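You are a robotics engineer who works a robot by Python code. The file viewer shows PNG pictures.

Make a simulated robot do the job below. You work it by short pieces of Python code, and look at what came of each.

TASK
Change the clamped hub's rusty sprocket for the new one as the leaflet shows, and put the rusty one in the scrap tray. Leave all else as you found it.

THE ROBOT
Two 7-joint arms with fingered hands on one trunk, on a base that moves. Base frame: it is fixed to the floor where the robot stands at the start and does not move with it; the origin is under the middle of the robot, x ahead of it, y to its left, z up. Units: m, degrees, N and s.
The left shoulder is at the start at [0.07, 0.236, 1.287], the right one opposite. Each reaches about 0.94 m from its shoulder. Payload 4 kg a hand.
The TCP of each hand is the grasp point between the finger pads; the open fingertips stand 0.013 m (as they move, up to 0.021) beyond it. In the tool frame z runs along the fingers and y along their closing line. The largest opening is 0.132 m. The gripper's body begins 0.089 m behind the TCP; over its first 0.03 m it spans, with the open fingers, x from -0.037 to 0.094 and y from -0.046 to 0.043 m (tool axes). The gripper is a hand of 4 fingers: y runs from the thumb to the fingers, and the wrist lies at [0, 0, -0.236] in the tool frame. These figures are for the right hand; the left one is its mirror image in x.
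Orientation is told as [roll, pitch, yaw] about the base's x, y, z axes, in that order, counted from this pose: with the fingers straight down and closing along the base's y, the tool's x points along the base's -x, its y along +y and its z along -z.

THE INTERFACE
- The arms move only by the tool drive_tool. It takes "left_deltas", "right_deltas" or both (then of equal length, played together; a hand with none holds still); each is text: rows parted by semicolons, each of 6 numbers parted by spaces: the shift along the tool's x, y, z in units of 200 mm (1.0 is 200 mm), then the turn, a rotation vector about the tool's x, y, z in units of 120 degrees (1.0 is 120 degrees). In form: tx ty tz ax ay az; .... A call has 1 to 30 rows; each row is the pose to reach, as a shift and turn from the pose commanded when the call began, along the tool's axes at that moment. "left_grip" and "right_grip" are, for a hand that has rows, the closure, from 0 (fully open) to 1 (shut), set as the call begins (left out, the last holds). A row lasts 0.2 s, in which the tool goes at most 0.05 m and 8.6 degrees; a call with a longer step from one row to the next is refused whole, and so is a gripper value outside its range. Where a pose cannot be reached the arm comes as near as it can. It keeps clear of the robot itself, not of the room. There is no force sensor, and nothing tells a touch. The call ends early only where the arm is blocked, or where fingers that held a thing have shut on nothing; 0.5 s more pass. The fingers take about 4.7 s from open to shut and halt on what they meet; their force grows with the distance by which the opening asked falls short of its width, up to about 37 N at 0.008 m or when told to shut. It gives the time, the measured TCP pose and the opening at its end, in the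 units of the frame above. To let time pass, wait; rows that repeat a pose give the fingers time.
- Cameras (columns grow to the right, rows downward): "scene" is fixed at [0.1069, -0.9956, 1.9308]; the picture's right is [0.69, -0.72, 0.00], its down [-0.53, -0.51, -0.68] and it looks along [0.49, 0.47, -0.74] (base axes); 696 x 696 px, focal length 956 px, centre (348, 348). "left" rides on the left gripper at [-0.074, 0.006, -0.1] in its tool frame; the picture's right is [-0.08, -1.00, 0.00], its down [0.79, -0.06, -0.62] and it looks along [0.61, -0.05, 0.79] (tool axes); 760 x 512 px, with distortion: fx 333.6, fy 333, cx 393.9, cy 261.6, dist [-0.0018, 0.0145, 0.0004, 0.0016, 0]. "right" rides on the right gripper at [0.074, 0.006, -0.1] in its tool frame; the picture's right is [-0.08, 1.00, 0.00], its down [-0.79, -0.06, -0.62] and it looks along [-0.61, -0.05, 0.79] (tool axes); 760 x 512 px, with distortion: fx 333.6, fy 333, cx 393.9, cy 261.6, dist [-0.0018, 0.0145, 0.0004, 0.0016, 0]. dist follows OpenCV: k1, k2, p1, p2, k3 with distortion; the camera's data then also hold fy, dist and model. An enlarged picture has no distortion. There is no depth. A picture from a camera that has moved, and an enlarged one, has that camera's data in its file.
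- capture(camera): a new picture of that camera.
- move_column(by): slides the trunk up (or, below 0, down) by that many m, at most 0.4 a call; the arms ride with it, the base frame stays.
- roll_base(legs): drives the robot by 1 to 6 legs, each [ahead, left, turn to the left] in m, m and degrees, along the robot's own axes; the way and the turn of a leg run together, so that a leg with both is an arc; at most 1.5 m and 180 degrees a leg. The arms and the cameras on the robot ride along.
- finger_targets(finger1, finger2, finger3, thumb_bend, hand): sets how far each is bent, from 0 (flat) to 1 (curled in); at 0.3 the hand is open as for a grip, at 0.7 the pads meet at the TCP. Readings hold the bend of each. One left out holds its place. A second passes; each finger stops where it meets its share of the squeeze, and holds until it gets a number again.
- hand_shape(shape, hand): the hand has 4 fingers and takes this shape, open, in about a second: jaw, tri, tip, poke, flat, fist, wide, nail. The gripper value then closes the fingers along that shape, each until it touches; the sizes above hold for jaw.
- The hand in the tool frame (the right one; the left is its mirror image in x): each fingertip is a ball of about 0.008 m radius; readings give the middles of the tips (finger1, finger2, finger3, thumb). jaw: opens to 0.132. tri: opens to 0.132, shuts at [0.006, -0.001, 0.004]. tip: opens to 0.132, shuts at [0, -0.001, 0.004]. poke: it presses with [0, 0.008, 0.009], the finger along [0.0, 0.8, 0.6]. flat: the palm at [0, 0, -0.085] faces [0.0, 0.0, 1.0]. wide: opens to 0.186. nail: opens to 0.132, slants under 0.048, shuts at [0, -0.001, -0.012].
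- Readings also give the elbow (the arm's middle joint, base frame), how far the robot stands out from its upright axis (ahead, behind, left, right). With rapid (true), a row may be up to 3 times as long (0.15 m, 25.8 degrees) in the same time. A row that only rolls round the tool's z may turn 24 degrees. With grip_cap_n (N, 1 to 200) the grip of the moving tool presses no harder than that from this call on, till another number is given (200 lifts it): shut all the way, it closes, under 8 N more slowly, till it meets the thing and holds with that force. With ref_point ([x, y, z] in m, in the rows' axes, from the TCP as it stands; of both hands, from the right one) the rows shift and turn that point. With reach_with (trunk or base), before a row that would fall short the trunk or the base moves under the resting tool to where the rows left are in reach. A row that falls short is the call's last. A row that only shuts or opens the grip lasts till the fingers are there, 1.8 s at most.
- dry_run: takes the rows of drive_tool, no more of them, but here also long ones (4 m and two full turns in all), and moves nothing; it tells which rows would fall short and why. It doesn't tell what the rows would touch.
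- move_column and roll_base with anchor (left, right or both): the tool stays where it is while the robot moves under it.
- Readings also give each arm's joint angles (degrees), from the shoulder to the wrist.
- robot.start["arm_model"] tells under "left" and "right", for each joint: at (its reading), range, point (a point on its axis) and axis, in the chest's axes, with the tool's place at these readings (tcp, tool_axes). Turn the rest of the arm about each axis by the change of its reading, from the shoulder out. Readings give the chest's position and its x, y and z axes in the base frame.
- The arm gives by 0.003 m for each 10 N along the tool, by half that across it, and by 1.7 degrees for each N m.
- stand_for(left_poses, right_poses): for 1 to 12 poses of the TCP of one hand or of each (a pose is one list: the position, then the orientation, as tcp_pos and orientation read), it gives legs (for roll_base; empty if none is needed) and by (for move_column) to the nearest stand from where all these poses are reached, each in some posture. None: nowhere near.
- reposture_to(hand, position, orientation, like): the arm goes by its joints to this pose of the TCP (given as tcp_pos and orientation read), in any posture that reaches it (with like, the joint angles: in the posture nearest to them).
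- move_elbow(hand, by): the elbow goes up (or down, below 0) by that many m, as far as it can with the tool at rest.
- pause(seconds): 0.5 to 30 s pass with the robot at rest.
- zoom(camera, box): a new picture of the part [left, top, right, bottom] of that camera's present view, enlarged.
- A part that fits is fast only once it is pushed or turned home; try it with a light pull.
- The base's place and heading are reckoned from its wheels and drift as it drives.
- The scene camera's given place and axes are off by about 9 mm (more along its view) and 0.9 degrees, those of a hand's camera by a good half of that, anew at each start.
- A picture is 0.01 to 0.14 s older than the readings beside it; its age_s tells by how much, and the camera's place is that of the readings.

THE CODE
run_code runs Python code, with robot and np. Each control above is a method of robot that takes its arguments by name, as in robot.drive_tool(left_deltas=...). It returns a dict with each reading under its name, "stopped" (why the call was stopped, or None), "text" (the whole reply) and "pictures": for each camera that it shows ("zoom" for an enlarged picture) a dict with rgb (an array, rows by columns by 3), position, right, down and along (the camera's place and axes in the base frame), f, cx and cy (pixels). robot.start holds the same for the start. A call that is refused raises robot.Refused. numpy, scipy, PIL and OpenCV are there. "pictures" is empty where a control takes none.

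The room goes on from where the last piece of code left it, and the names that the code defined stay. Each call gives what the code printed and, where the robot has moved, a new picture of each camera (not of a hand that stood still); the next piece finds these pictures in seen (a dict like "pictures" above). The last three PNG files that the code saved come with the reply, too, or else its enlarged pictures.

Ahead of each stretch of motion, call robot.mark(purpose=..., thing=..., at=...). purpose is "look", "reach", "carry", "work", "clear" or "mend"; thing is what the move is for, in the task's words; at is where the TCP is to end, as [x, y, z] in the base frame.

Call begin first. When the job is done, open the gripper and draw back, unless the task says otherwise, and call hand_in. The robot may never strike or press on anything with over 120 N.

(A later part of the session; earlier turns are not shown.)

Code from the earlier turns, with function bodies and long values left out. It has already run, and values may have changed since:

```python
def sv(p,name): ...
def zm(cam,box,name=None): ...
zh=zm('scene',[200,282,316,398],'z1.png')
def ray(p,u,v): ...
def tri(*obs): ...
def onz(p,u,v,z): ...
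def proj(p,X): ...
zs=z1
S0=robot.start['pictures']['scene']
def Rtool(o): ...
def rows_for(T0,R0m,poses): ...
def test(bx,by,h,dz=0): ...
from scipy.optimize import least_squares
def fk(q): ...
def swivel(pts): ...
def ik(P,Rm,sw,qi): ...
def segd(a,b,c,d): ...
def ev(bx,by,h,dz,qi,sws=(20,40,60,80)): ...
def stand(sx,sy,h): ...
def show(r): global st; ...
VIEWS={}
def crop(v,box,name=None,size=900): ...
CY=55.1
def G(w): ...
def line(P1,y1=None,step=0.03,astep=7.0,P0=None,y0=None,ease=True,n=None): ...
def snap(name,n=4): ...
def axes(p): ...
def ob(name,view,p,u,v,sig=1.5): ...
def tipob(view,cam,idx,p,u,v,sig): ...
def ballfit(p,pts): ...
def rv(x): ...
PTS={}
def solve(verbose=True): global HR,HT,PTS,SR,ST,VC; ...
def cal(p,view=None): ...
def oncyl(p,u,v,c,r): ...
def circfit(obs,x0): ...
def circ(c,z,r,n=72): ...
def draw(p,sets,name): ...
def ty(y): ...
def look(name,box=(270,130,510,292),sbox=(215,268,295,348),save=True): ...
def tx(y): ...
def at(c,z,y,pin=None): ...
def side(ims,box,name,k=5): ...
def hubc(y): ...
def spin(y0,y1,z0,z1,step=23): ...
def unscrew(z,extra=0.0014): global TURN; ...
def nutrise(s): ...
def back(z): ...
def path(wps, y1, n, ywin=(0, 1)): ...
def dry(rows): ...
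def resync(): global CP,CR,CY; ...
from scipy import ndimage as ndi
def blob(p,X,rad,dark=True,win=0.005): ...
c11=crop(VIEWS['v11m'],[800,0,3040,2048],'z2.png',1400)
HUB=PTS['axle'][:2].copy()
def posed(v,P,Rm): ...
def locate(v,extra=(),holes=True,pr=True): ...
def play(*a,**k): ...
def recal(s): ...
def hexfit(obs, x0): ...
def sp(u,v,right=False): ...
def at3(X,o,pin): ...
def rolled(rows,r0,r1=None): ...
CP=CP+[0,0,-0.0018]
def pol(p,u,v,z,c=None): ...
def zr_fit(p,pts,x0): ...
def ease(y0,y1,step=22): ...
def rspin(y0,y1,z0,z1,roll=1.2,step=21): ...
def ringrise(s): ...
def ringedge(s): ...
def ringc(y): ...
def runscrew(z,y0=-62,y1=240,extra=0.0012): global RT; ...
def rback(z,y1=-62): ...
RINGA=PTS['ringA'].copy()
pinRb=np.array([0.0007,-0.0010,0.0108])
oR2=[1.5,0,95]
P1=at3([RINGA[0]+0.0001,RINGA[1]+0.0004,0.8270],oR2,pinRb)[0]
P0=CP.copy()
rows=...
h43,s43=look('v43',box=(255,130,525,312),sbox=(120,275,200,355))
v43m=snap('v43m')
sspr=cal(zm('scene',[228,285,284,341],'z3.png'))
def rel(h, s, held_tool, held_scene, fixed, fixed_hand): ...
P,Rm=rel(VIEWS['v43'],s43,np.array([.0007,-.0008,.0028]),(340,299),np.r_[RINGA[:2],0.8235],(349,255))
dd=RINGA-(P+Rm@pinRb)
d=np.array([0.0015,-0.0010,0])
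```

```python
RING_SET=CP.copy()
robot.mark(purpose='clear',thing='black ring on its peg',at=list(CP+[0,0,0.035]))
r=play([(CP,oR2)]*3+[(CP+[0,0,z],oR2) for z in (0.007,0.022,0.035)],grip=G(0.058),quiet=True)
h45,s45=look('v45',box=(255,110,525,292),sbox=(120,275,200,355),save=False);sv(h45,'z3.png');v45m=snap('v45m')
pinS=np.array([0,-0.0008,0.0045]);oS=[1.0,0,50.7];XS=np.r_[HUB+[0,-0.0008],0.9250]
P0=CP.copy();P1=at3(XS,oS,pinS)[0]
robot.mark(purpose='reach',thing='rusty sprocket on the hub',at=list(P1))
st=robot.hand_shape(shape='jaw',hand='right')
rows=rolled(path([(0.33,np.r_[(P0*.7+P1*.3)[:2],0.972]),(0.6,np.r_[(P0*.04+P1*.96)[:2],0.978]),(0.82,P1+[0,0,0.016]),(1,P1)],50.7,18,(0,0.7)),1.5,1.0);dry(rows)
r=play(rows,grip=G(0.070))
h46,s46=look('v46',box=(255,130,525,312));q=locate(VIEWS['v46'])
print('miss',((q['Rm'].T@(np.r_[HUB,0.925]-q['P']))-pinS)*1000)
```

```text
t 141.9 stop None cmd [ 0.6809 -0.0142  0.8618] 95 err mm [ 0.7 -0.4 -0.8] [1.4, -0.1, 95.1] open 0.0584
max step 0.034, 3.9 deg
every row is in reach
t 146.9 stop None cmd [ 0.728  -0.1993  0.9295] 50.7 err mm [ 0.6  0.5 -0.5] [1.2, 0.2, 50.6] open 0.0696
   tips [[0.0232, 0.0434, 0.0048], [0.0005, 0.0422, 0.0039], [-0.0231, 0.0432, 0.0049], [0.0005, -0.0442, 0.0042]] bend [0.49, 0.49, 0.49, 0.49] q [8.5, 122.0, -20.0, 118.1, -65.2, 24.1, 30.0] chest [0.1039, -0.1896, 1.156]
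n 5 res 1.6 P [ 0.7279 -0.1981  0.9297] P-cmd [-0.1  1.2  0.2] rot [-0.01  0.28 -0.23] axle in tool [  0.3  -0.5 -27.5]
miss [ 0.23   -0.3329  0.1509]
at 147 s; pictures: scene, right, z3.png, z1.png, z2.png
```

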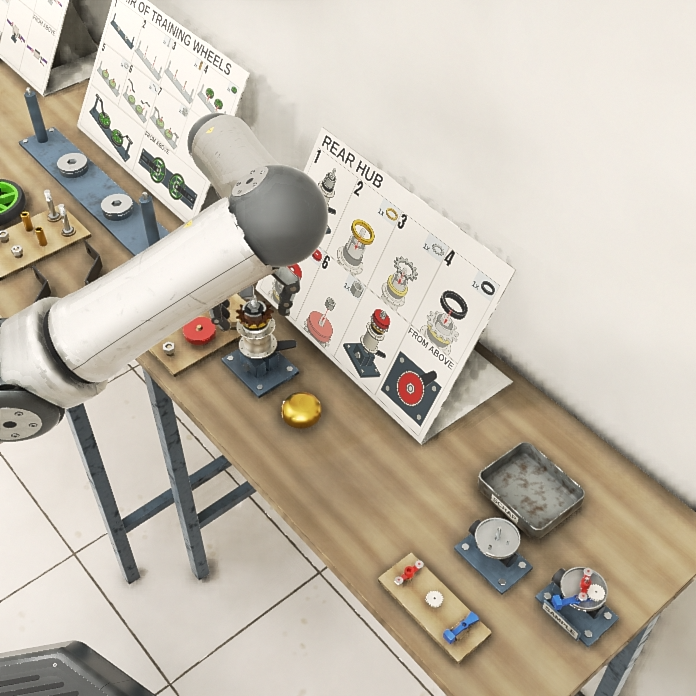

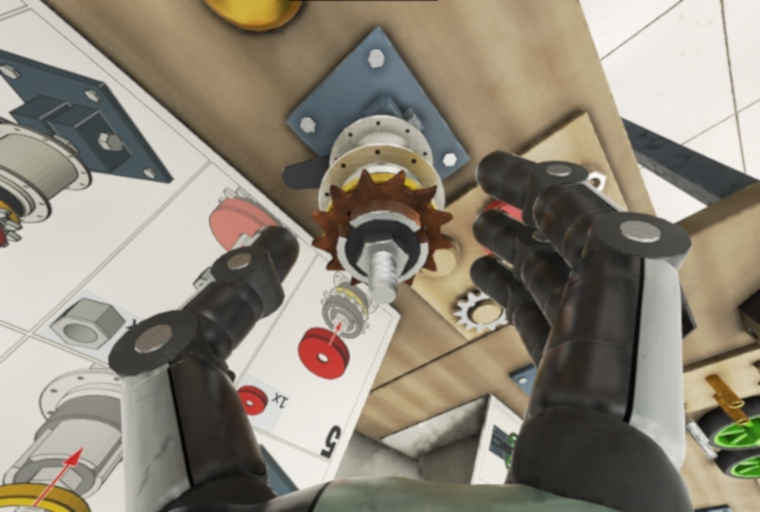

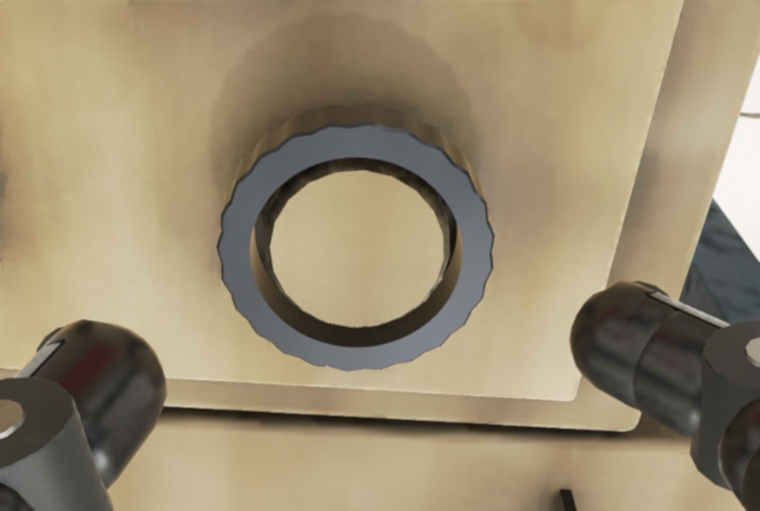

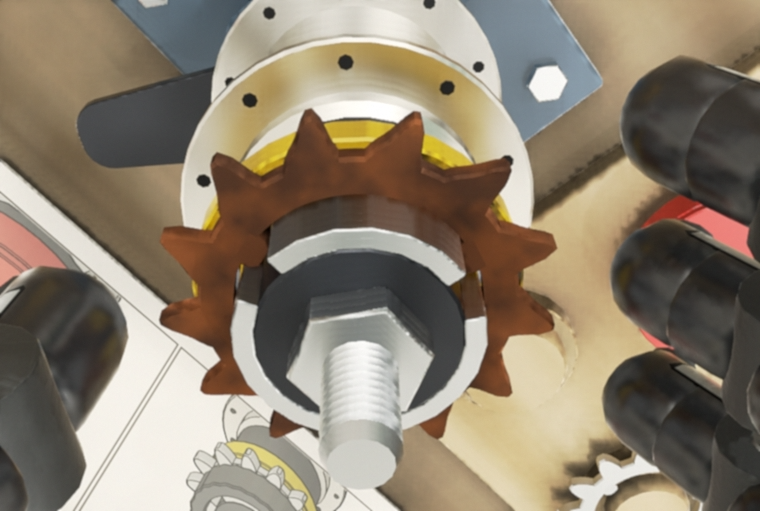

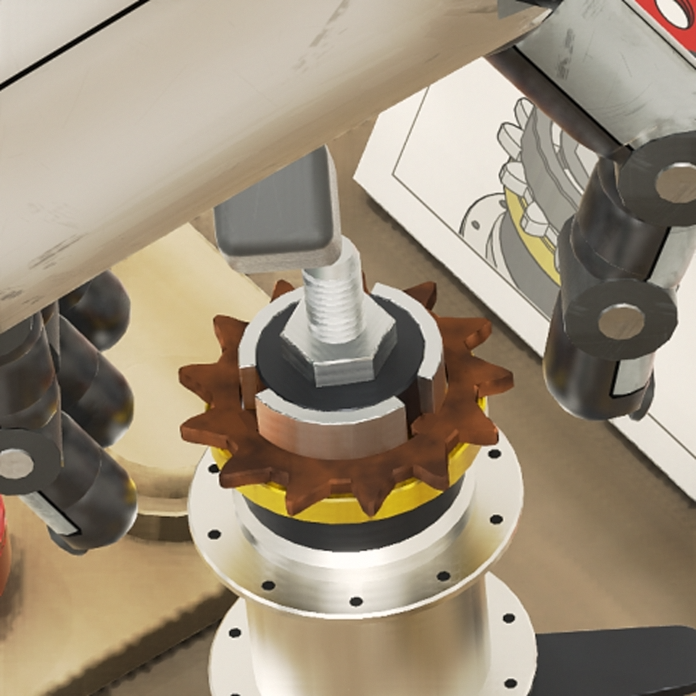

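```python
for a in [((q,161,318),(s46,512,374)),((q,162,237),(s46,498,431)),((q,555,243),(s46,181,429)),((q,553,323),(s46,179,372)),((q,310,120),(s46,372,502)),((q,509,393),(s46,215,317)),((q,203,390),(s46,490,320))]:
    X,e=tri(*a);print(X,e,(q['Rm'].T@(X-q['P'])*1000).round(1))
r=play([at3(XS+[0,0,-0.0005],oS,pinS)]*7,grip=1.0,cap=12)
h47,s47=look('v47',box=(255,130,525,312));q=locate(VIEWS['v47'])
```

```text
[ 0.7501 -0.2174  0.9252] [0.0004, 0.0004] [  0.7 -29.5   3.9]
[ 0.7396 -0.2253  0.9248] [0.0003, 0.0003] [ 13.5 -26.4   4.3]
[ 0.7024 -0.187   0.9252] [0.0001, 0.0001] [ 7.6 26.6  5. ]
[ 0.7107 -0.177   0.9258] [0.0002, 0.0002] [-5.4 26.6  4.5]
[ 0.7132 -0.2228  0.9255] [0.0003, 0.0003] [28.3 -4.5  4.2]
[ 0.7231 -0.1722  0.9268] [0.0002, 0.0002] [-17.   20.1   3.3]
[ 0.7569 -0.2044  0.9243] [0.0003, 0.0003] [-13.6 -26.5   4.8]
t 150.0 stop None cmd [ 0.728  -0.1993  0.929 ] 50.7 err mm [0.5 0.4 1.3] [1.2, 0.1, 50.4] open 0.0466
   tips [[0.023, 0.0254, 0.005], [0.0003, 0.0339, 0.005], [-0.0231, 0.0253, 0.0045], [0.0003, -0.0359, 0.0027]] bend [0.6, 0.54, 0.6, 0.54] q [8.5, 121.9, -20.1, 118.0, -65.1, 24.1, 29.9] chest [0.1039, -0.1896, 1.156]
n 4 res 1.2 P [ 0.7283 -0.1985  0.9295] P-cmd [0.3 0.8 0.5] rot [ 0.06  0.23 -0.34] axle in tool [  0.2   0.2 -27.7]
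at 150 s; pictures: scene, right, z1.png, z2.png
```

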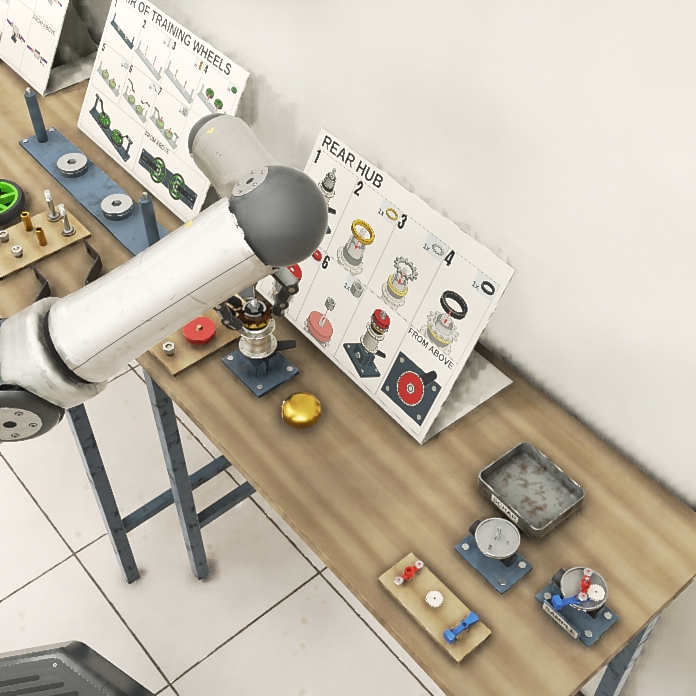

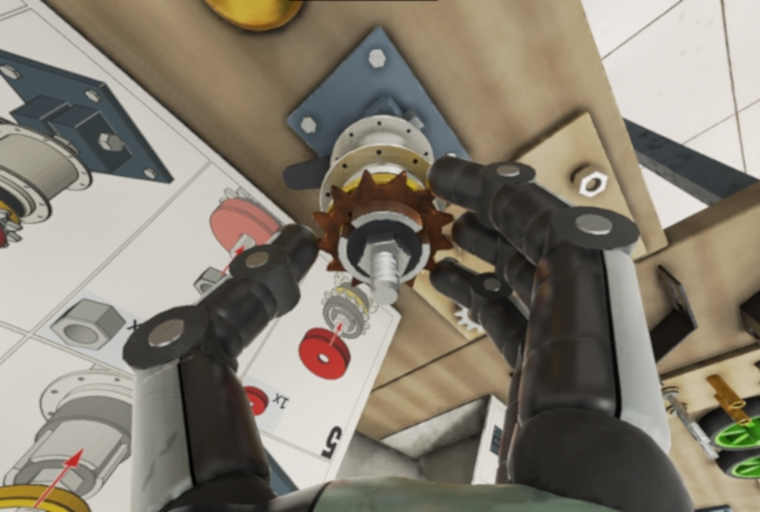

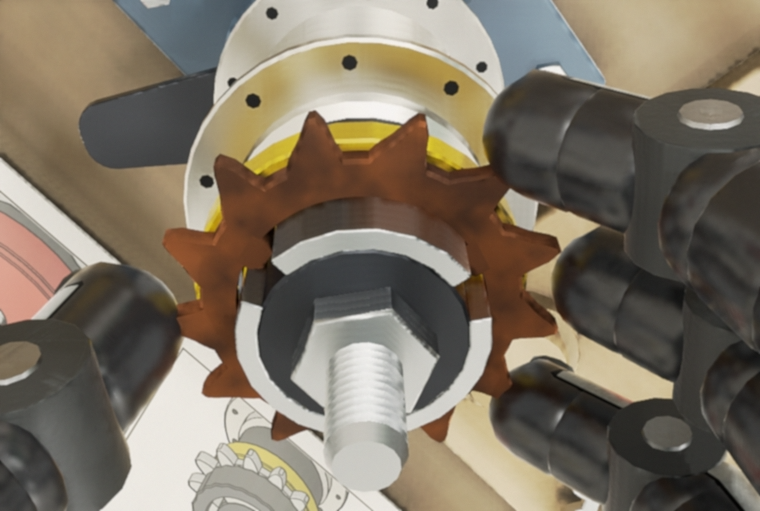

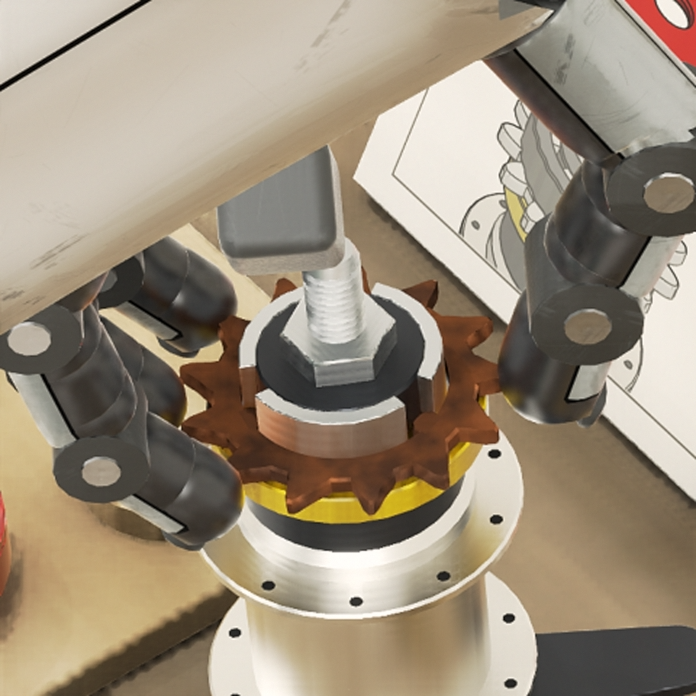

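```python
robot.mark(purpose='work',thing='rusty sprocket, lifted off the hub',at=list(CP+[0,0,0.05]))
SPR_HUB=CP.copy()
r=play([(CP+[0,0,z/1000],oS) for z in (1,2.5,4.5)])
h48,s48=look('v48',box=(255,130,525,312));q=locate(VIEWS['v48'])
```

```text
t 150.9 stop None cmd [ 0.728  -0.1993  0.9335] 50.7 err mm [ 1.8  0.9 -0.4] [1.2, 0.1, 50.4] open 0.0466
   tips [[0.023, 0.0254, 0.005], [0.0003, 0.0339, 0.005], [-0.0231, 0.0253, 0.0045], [0.0003, -0.0359, 0.0027]] bend [0.6, 0.54, 0.6, 0.54] q [8.8, 122.3, -19.9, 118.0, -65.4, 24.6, 29.9] chest [0.1038, -0.1896, 1.156]
n 3 res 2.0 P [ 0.7284 -0.1984  0.9332] P-cmd [ 0.4  0.9 -0.3] rot [ 0.05  0.23 -0.32] axle in tool [  0.4   0.1 -24. ]
at 151 s; pictures: scene, right, z1.png, z2.png
```

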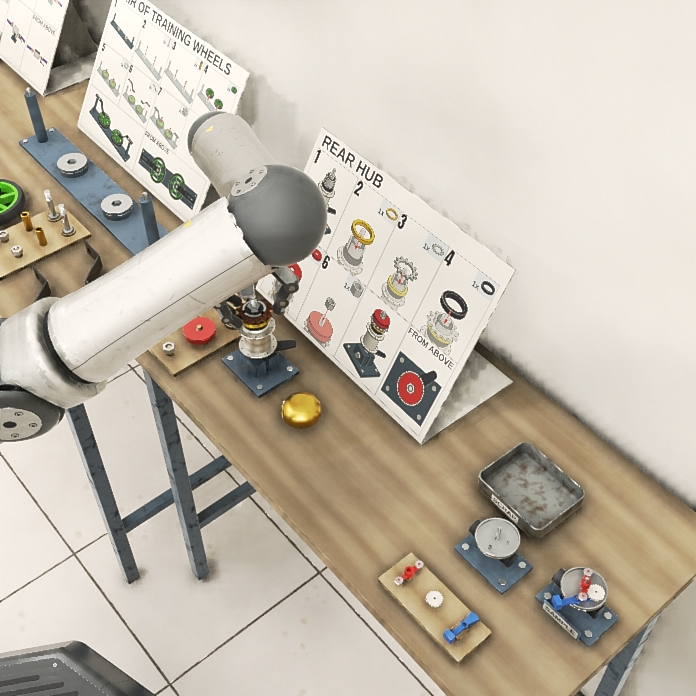

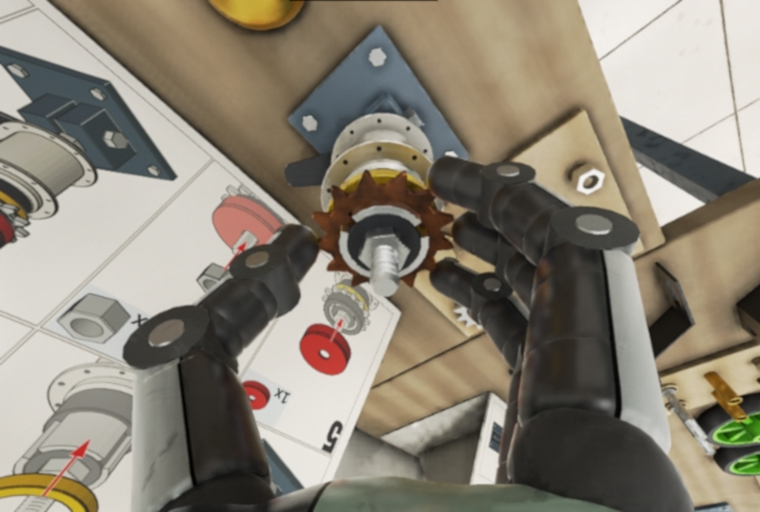

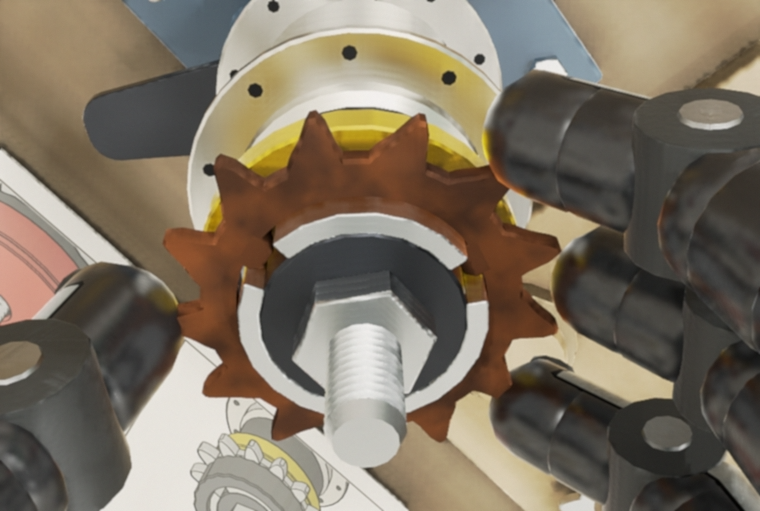

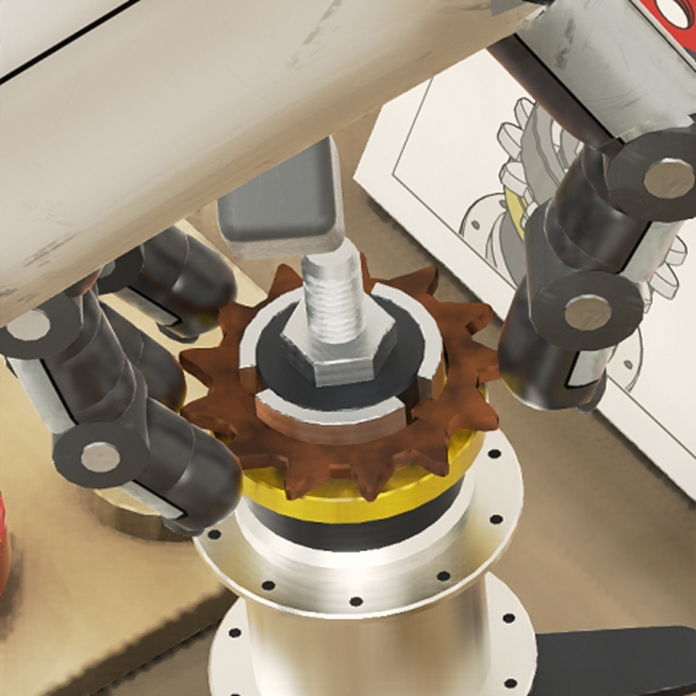

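```python
ZS=cal(zs);C11=cal(c11,'v11m');ZH_=cal(zh);SS=cal(S0)
print('rim near -y',tri((ZS,400,578),(C11,226,1112)),'rim far -y',tri((ZS,661,362),(C11,358,1142)))
pc=onz(ZH_,596,535,PTS['B3'][2]-0.0025);print('plate corner',pc)
o,d=ray(ZH_,597,553);t=(pc[:2]-o[:2])@d[:2]/(d[:2]@d[:2]);print('table z',(o+t*d))
for z in (0.828,):
    Cc=np.array([onz(ZS,u,v,z) for u,v in [(55,258),(325,70),(663,365),(400,578)]]);print(Cc,Cc.mean(0))
o,d=ray(ZS,390,633);t=(Cc[3,:2]-o[:2])@d[:2]/(d[:2]@d[:2]);print('tray foot',(o+t*d))
zbell=cal(zm('scene',[440,490,560,610],'z1.png'))
pl=np.array([onz(SS,u,v,0.806) for u,v in [(454,547),(498,593),(533,567)]]);cb=(pl[0]+pl[2])/2;print('bell plate',pl,cb)
o,d=ray(ZS,171,566);t=(cb[:2]-o[:2])@d[:2]/(d[:2]@d[:2]);print('bell post top',(o+t*d))
print('leaflet foot',onz(SS,421,443,0.799))
L=np.array([PTS[k] for k in('L1','L2','L3','L4')]+[onz(SS,421,443,0.799)]);n=np.linalg.svd(L-L.mean(0))[2][2]
o,d=ray(SS,516,270);print('leaflet top',o+d*((L.mean(0)-o)@n)/(d@n))
```

```text
rim near -y (array([ 0.7829, -0.698 ,  0.8278]), [0.0002, 0.0002]) rim far -y (array([ 0.8737, -0.7066,  0.8283]), [0.0004, 0.0004])
plate corner [ 0.7621 -0.2535  0.8085]
table z [ 0.7621 -0.2535  0.8013]
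[[ 0.7964 -0.5848  0.828 ]
 [ 0.8872 -0.5968  0.828 ]
 [ 0.874  -0.7073  0.828 ]
 [ 0.7831 -0.6981  0.828 ]] [ 0.8352 -0.6467  0.828 ]
tray foot [ 0.7836 -0.6991  0.8045]
bell plate [[ 0.6943 -0.6279  0.806 ]
 [ 0.6825 -0.7125  0.806 ]
 [ 0.7447 -0.7219  0.806 ]] [ 0.7195 -0.6749  0.806 ]
bell post top [ 0.7191 -0.6741  0.8802]
leaflet foot [ 0.7969 -0.4779  0.799 ]
leaflet top [ 0.9439 -0.497   1.0622]
at 151 s; pictures: z1.png
```

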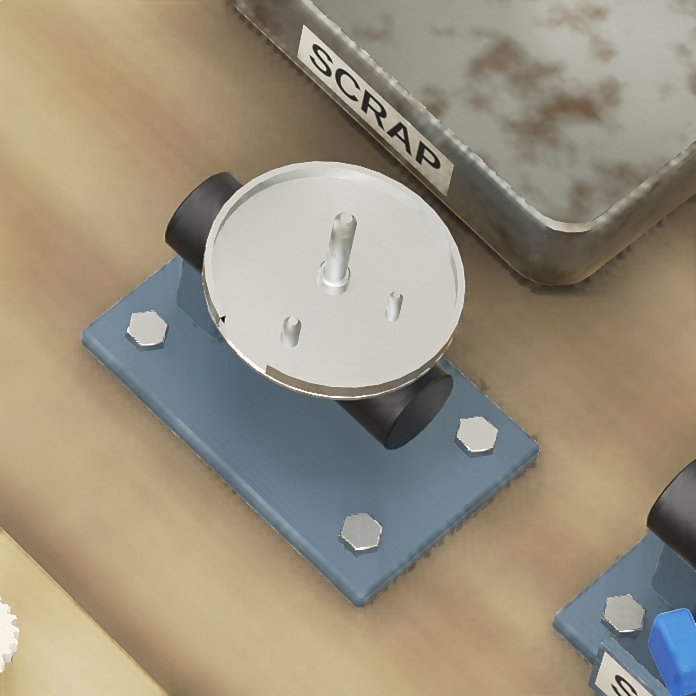

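```python
for a in [((q,8,362),(s48,588,313)),((q,710,113),(s48,99,456))]:
    X,e=tri(*a);print('DIP pin',e,(q['Rm'].T@(X-q['P'])*1000).round(1))
TRAY=np.array([0.833,-0.6465]);oT=[1.0,0,-6.5]
P0=CP.copy();P1=np.r_[TRAY+0.0008*ty(-6.5),0.852]
lift=[(P0+[0,0,z/1000],oS) for z in (2,4.5,8,15,27,42)]
sv_=(CP.copy(),CY);CP=lift[-1][0]
rest=rolled(path([(0.08,[0.727,-0.215,0.985]),(0.42,[0.735,-0.46,0.975]),(0.72,[0.812,-0.628,0.925]),(0.86,P1+[0,0,0.025]),(1,P1)],-6.5,20,(0,0.8)),1.0)
CP=sv_[0];rows=lift+rest;dry(rows+[(P1-[0,0,0.035],oT)])
robot.mark(purpose='carry',thing='rusty sprocket, to the scrap tray',at=list(P1-[0,0,0.03]))
r=play(rows)
h49,s49=look('v49',box=(165,70,605,366),sbox=(465,415,605,555))
sbare=cal(zm('scene',[228,285,284,341],'z3.png'))
```

```text
DIP pin [0.0001, 0.0001] [  9.5 -42.3 -15.5]
DIP pin [0.0001, 0.0001] [ 31.7  40.  -10.6]
max step 0.044, 4.0 deg
every row is in reach
t 156.5 stop None cmd [ 0.8331 -0.6457  0.852 ] -6.5 err mm [-2.   0.2  1.6] [0.7, 0.0, -6.5] open 0.0467
   tips [[0.023, 0.0254, 0.005], [0.0003, 0.0339, 0.005], [-0.0231, 0.0253, 0.0045], [0.0003, -0.0359, 0.0027]] bend [0.6, 0.54, 0.6, 0.54] q [39.3, 113.7, -89.6, 55.3, -57.4, 41.6, 16.0] chest [0.1039, -0.1916, 1.1551]
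at 157 s; pictures: scene, right, z1.png, z2.png, z3.png
```

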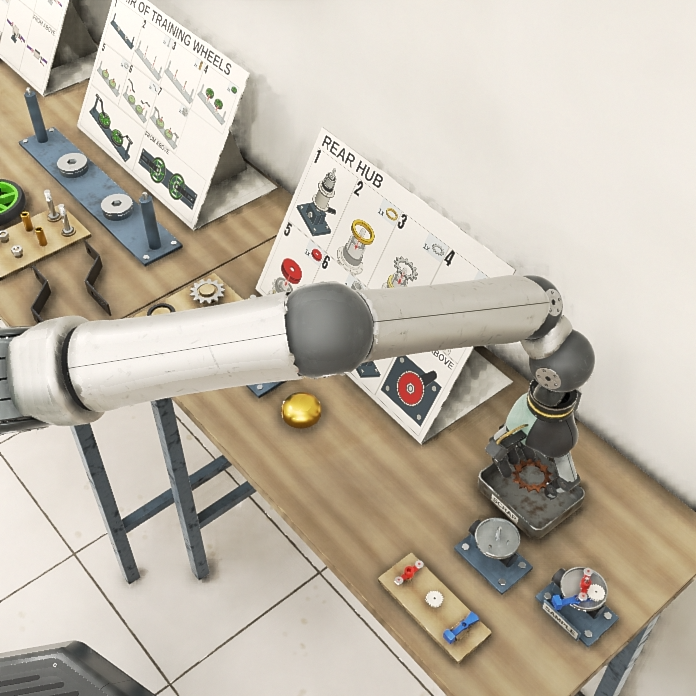

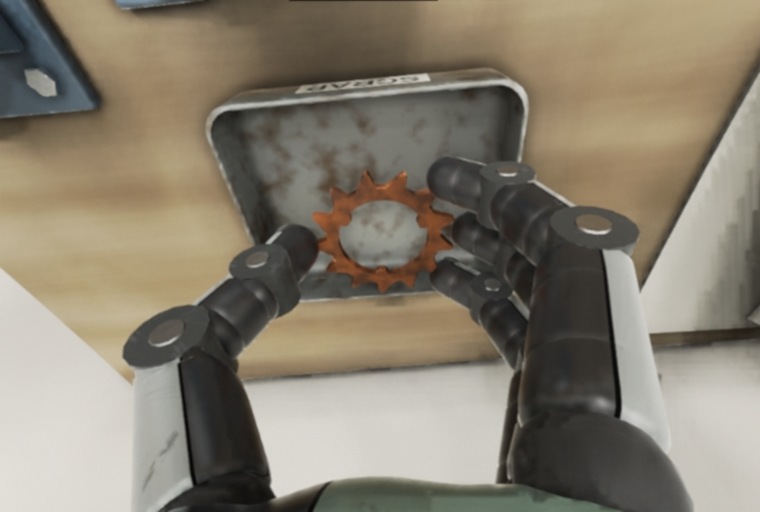

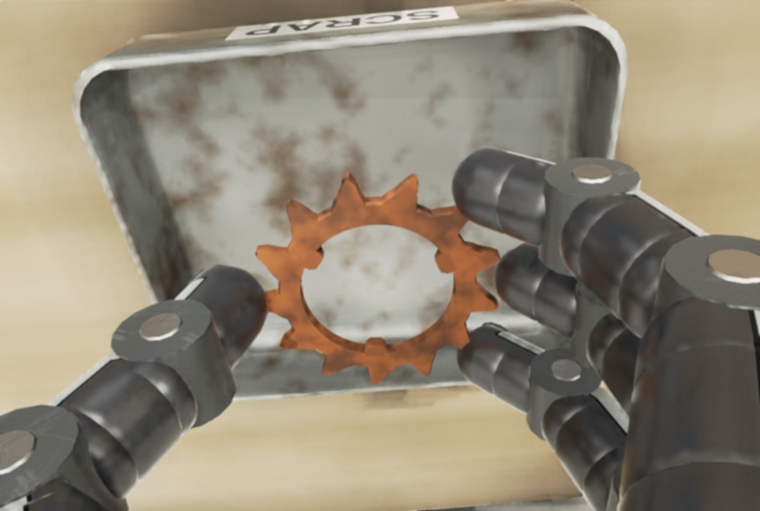

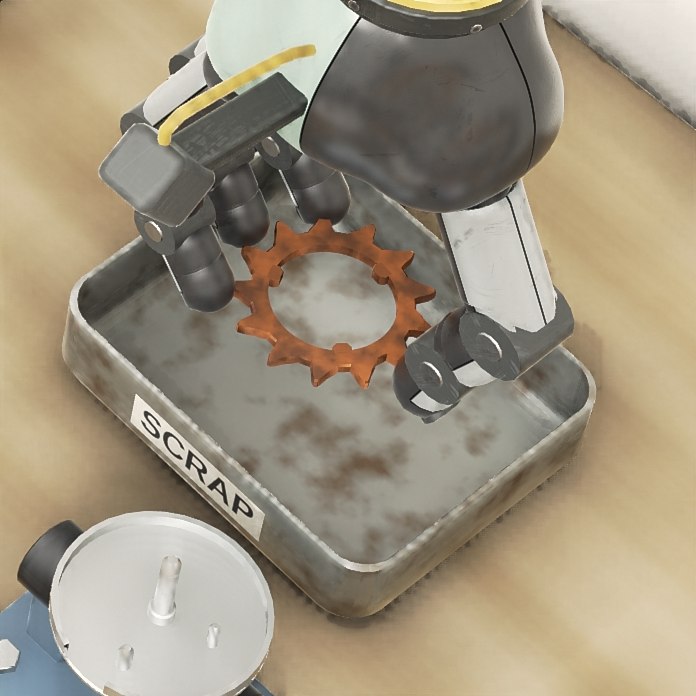

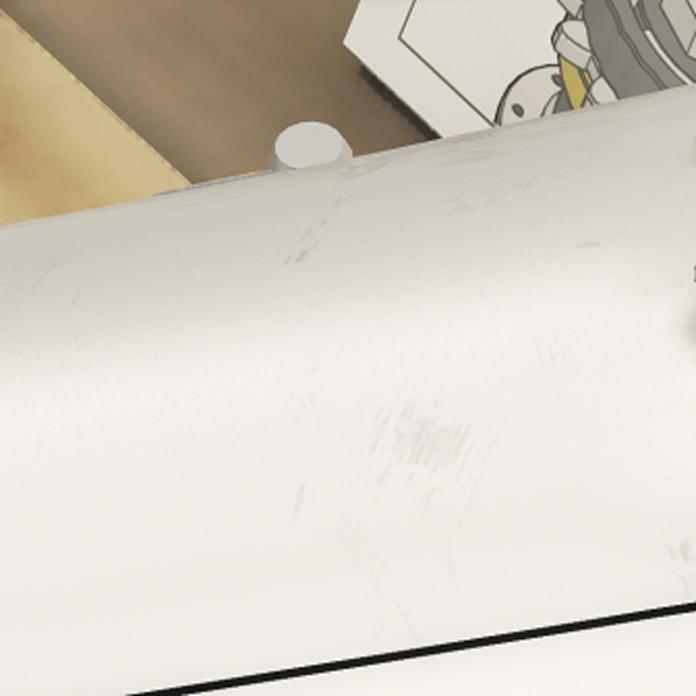

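```python
Rm=Rtool(h49['o']);Pn=h49['position']-Rm@HT
E=[Rm.T@(onz(h49,u,v,0.828)-Pn) for u,v in [(133,235),(609,140),(350,47),(350,389)]];print(np.array(E)*1000)
ymid=(E[0][1]+E[1][1])/2;half=(E[1][1]-E[0][1])/2;print(ymid,half)
assert half>0.055
d=np.r_[(ymid-0.0015)*ty(-6.5),0]
zend=0.8225 if half>0.0575 else 0.825
r=play([(np.r_[(CP+d)[:2],z],oT) for z in (0.846,0.835,0.826,zend)],quiet=True)
robot.mark(purpose='clear',thing='rusty sprocket in the scrap tray',at=list(CP+[0,0,0.08]))
r=play([(CP,oT)]*2,grip=G(0.060))
h50,s50=look('v50',box=(165,70,605,366),sbox=(465,415,605,555))
```

```text
[[  9.2492 -61.9943  24.3644]
 [ 22.9176  55.0386  25.7943]
 [ 47.6499  -1.9045  25.0986]
 [-49.7555 -14.7176  24.9421]]
-0.0034778687267524033 0.0585164217423152
t 157.6 stop None cmd [ 0.8325 -0.6507  0.8225] -6.5 err mm [-0.8 -1.5  0.7] [0.8, 0.0, -6.4] open 0.0467
t 159.2 stop None cmd [ 0.8325 -0.6507  0.8225] -6.5 err mm [-0.9 -1.7  1.2] [0.7, 0.0, -6.5] open 0.061
   tips [[0.0233, 0.0383, 0.0051], [0.0002, 0.0378, 0.0048], [-0.0231, 0.0381, 0.0049], [0.0004, -0.0405, 0.0031]] bend [0.52, 0.52, 0.52, 0.51] q [43.1, 111.0, -95.6, 53.2, -53.9, 41.5, 17.1] chest [0.104, -0.1916, 1.1551]
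at 159 s; pictures: scene, right, z1.png, z2.png
```

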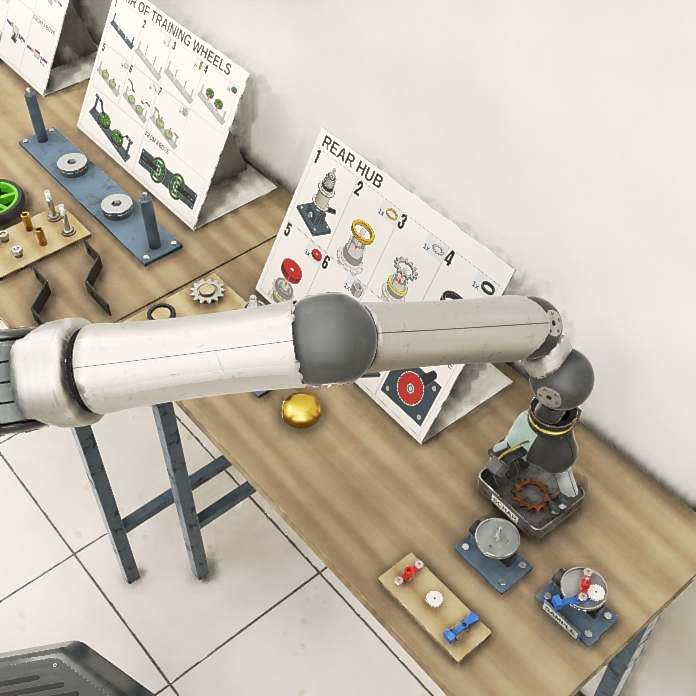

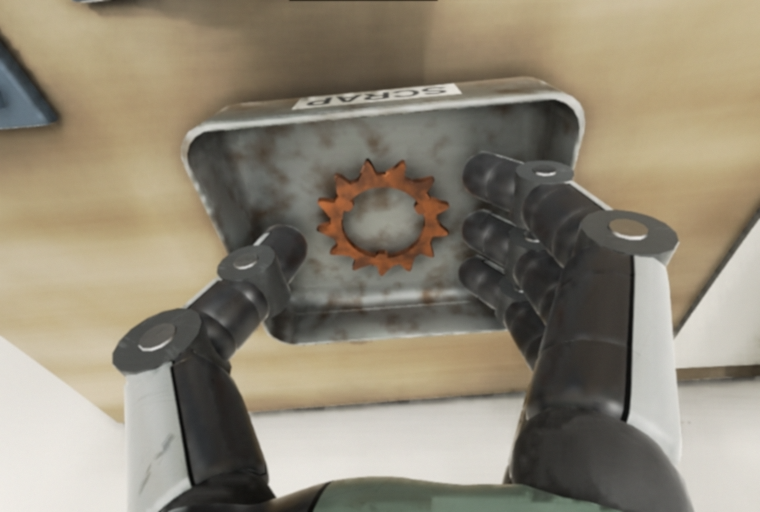

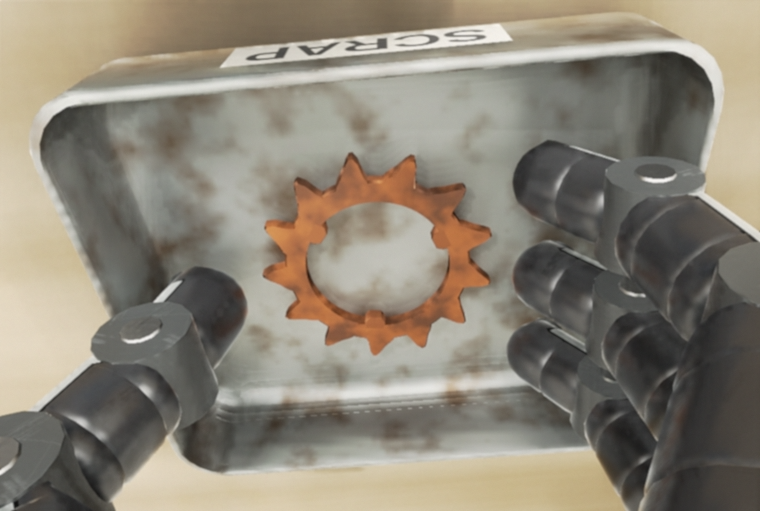

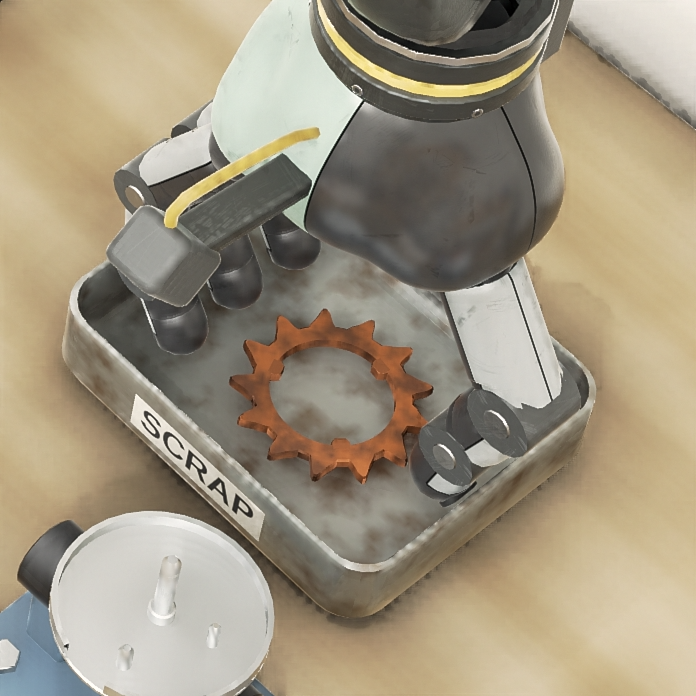

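```python
SPR=PTS['sprpeg'].copy();oN=[1.0,0,35.6]
P0=CP.copy();P1=at3([SPR[0]+0.001,SPR[1]-0.0005,0.838],oN,pinS)[0]
rows=rolled(path([(0.08,P0+[0,0,0.03]),(0.2,[0.815,-0.635,0.93]),(0.41,[0.74,-0.46,0.985]),(0.63,[0.74,-0.21,0.992]),(0.77,[0.763,-0.06,0.975]),(0.9,P1+[0,-0.001,0.035]),(1,P1)],35.6,30,(0.15,0.85)),1.0)
dry(rows[2:]+[(P1-[0,0,0.022],oN)])
robot.mark(purpose='reach',thing='new sprocket on its peg',at=list(P1-[0,0,0.02]))
r=play(rows)
h51,s51=look('v51',box=(255,120,525,302),sbox=(168,245,248,325))
sbare=cal(zm('scene',[228,285,284,341],'z3.png'))
```

```text
max step 0.043, 2.2 deg
every row is in reach
t 165.5 stop None cmd [ 0.7702 -0.0225  0.8425] 35.6 err mm [-0.4 -0.3 -0.3] [0.9, 0.1, 35.2] open 0.0601
   tips [[0.0233, 0.0383, 0.0051], [0.0002, 0.0378, 0.0048], [-0.0231, 0.0381, 0.0049], [0.0003, -0.0395, 0.0031]] bend [0.52, 0.52, 0.52, 0.51] q [-45.1, 133.4, 15.3, 96.7, -47.8, 25.0, 59.8] chest [0.1041, -0.1898, 1.1557]
at 166 s; pictures: scene, right, z1.png, z2.png, z3.png
```

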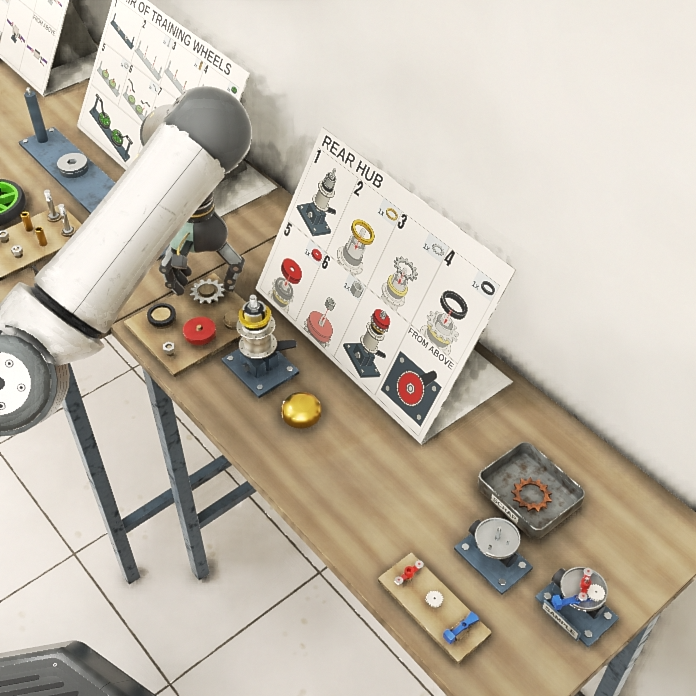

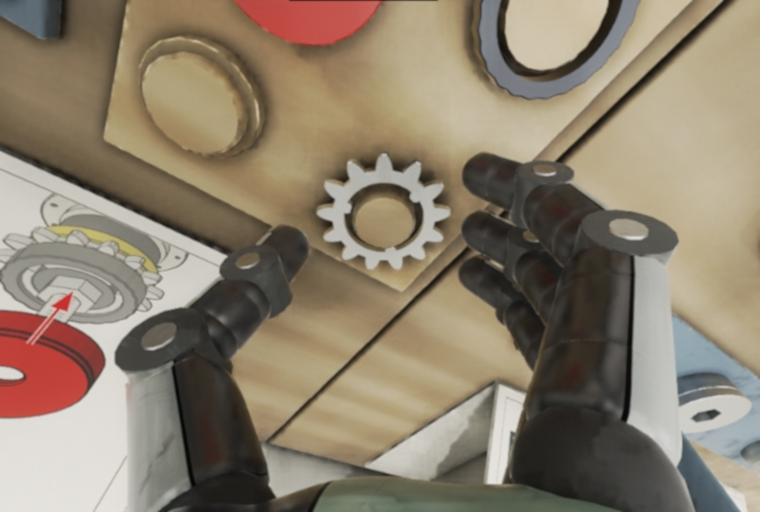

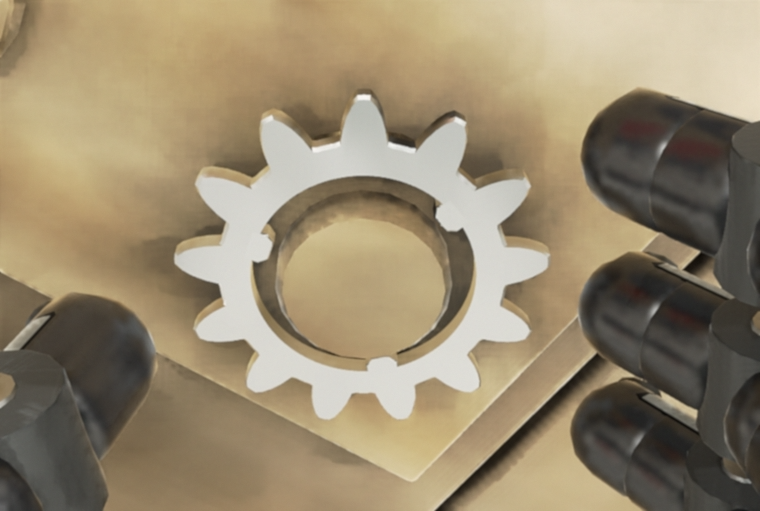

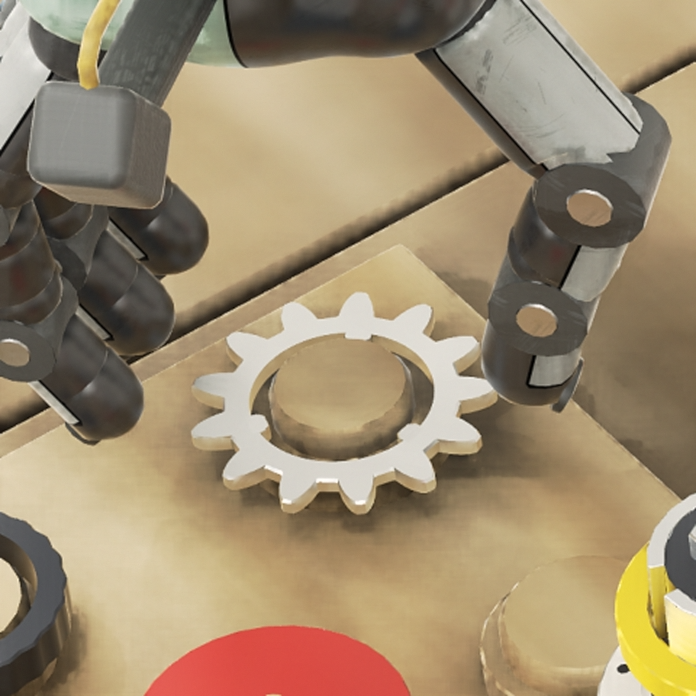

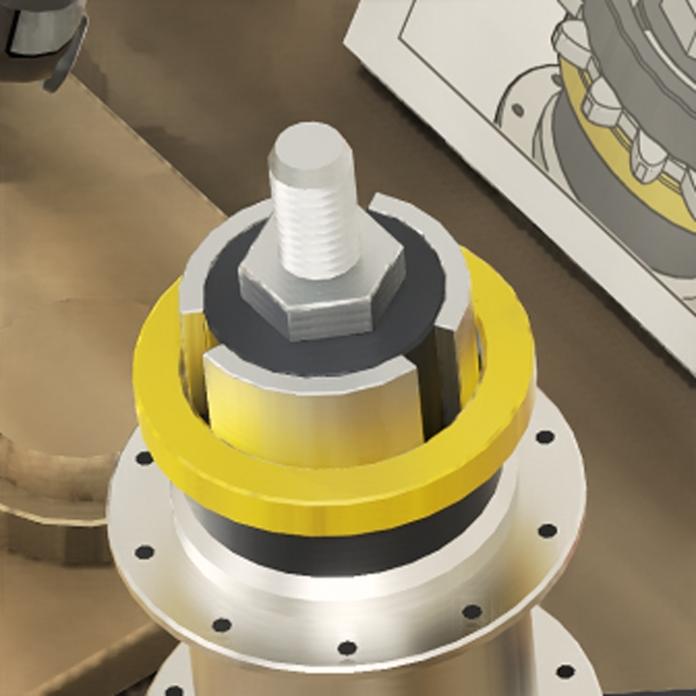

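```python
TH=[(402,419),(325,419),(251,388),(196,334),(175,259),(198,181),(266,122),(364,99),(460,122),(528,183),(549,260),(529,335),(475,390)]
TS=[(359,292),(426,306),(477,341),(495,387),(479,437),(430,479),(361,501),(285,499),(225,475),(192,432),(194,383),(229,337),(288,304)]
def teeth(c,a,R,tilt=(0,0)):
    an=np.radians(a-360/13*np.arange(13));return np.c_[R*np.cos(an),R*np.sin(an),np.zeros(13)]@rv([*tilt,0]).T+c
v=VIEWS['v51'];Rm=Rtool(v['o'])
def f(x):
    X=teeth(SPR+x[:3]/1000,x[3],x[4]/1000)
    return np.r_[(proj(posed(v,v['T']+x[5:8]/1000,Rm),X)-TH).ravel(),(proj(s51,X)-TS).ravel(),x[5:8]/0.8]
s=least_squares(f,[0,0,-4,42,29,0,0,0]);x=s.x;print(x,np.abs(s.fun).max());SC=SPR+x[:3]/1000;RT_=x[4]/1000
print('centre',SC,'in tool',Rm.T@(SC-v['T']-x[5:8]/1000)*1000)
hh=posed(v,v['T']+x[5:8]/1000,Rm)
for u,w in [(367,369),(373,357),(392,357),(398,365),(259,233),(272,243),(268,259),(252,263),(443,203),(435,215),(448,231),(463,228),(365,176),(476,275),(252,285),(330,365)]: print((u,w),pol(hh,u,w,SC[2],SC))
print('driver',zr_fit(sbare,[(180,295),(471,285),(325,393),(225,368),(400,377),(240,210),(420,208)],[.933,17]))
for u,w in [(181,315),(203,356),(416,367),(456,331),(377,192)]: print('groove edge',pol(sbare,u,w,0.9337))
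print('yellow top',zr_fit(sbare,[(133,358),(535,345),(340,505),(230,486),(450,470),(160,432),(515,410)],[.922,24]))
```

```text
[ 0.5409  0.419  -4.2789 43.2561 29.1502 -1.0872  0.183  -0.4678] 2.108449330498331
centre [ 0.7701 -0.0221  0.8199] in tool [-1.4692 -0.778  21.8701]
(367, 369) (np.float64(17.4), np.float64(31.4))
(373, 357) (np.float64(15.0), np.float64(35.5))
(392, 357) (np.float64(15.7), np.float64(47.2))
(398, 365) (np.float64(17.6), np.float64(48.8))
(259, 233) (np.float64(17.8), np.float64(-87.9))
(272, 243) (np.float64(15.4), np.float64(-85.5))
(268, 259) (np.float64(15.2), np.float64(-74.7))
(252, 263) (np.float64(17.5), np.float64(-70.4))
(443, 203) (np.float64(17.8), np.float64(167.8))
(435, 215) (np.float64(15.6), np.float64(166.0))
(448, 231) (np.float64(15.5), np.float64(153.4))
(463, 228) (np.float64(17.7), np.float64(150.7))
(365, 176) (np.float64(17.5), np.float64(-151.2))
(476, 275) (np.float64(17.7), np.float64(122.5))
(252, 285) (np.float64(17.6), np.float64(-57.4))
(330, 365) (np.float64(17.5), np.float64(10.7))
driver (array([ 0.9339, 17.2176]), np.float64(0.26497862154770857))
groove edge (np.float64(17.3), np.float64(148.1))
groove edge (np.float64(17.5), np.float64(172.9))
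groove edge (np.float64(17.1), np.float64(-93.0))
groove edge (np.float64(17.3), np.float64(-68.3))
groove edge (np.float64(17.3), np.float64(27.4))
yellow top (array([ 0.9221, 23.78  ]), np.float64(0.6952298746133572))
at 166 s; pictures: none, as the robot has not moved
```

```python
oN=[1.3,0,35.6]
d=np.r_[-0.0015*tx(35.6),0];P0=CP.copy()
r=play([(P0+d*f_+[0,0,-z/1000],oN) for z,f_ in ((3,.6),(9,1),(15,1),(18,1),(19.5,1))],grip=G(0.067),quiet=True)
h52,s52=look('v52',box=(255,130,525,312),sbox=(168,245,248,325))
def edgefit(p,fun,x0,sign=1,win=9,sig=None,chan=None):
    # fun(x)->(points,outward points); find image edges along the normals and fit
    g=ndi.gaussian_filter(p['rgb'].astype(float),(0.8,0.8,0));x=np.array(x0,float)
    for w in (win,win*0.5,3):
        A,B=fun(x);a=proj(p,A);n=proj(p,B)-a;n/=np.linalg.norm(n,axis=1)[:,None];t=np.arange(-w,w+.01,.25)
        pts=a[:,None]+t[None,:,None]*n[:,None]
        pr=np.stack([ndi.map_coordinates(g[...,c],[pts[...,1],pts[...,0]],order=1) for c in range(3)],-1)
        gr=np.gradient(pr,axis=1);sc=np.linalg.norm(gr,axis=2) if sign==0 else sign*gr[...,2]
        m=a+t[sc.argmax(1)][:,None]*n;ok=sc.max(1)>1.0
        s=least_squares(lambda y:np.r_[((proj(p,fun(y)[0])-m)*n).sum(1)[ok],[] if sig is None else (y-x0)/sig],x,loss='cauchy',f_scale=0.7);x=s.x
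    return x,np.median(np.abs(s.fun)),ok.sum()
draw(h52,[teeth(SC,43.26,RT_)],'z3.png')
```

```text
t 167.0 stop None cmd [ 0.7714 -0.0216  0.823 ] 35.6 err mm [-0.7 -0.1  1.4] [1.4, 0.1, 35.2] open 0.0661
at 167 s; pictures: scene, right, z1.png, z2.png, z3.png
```

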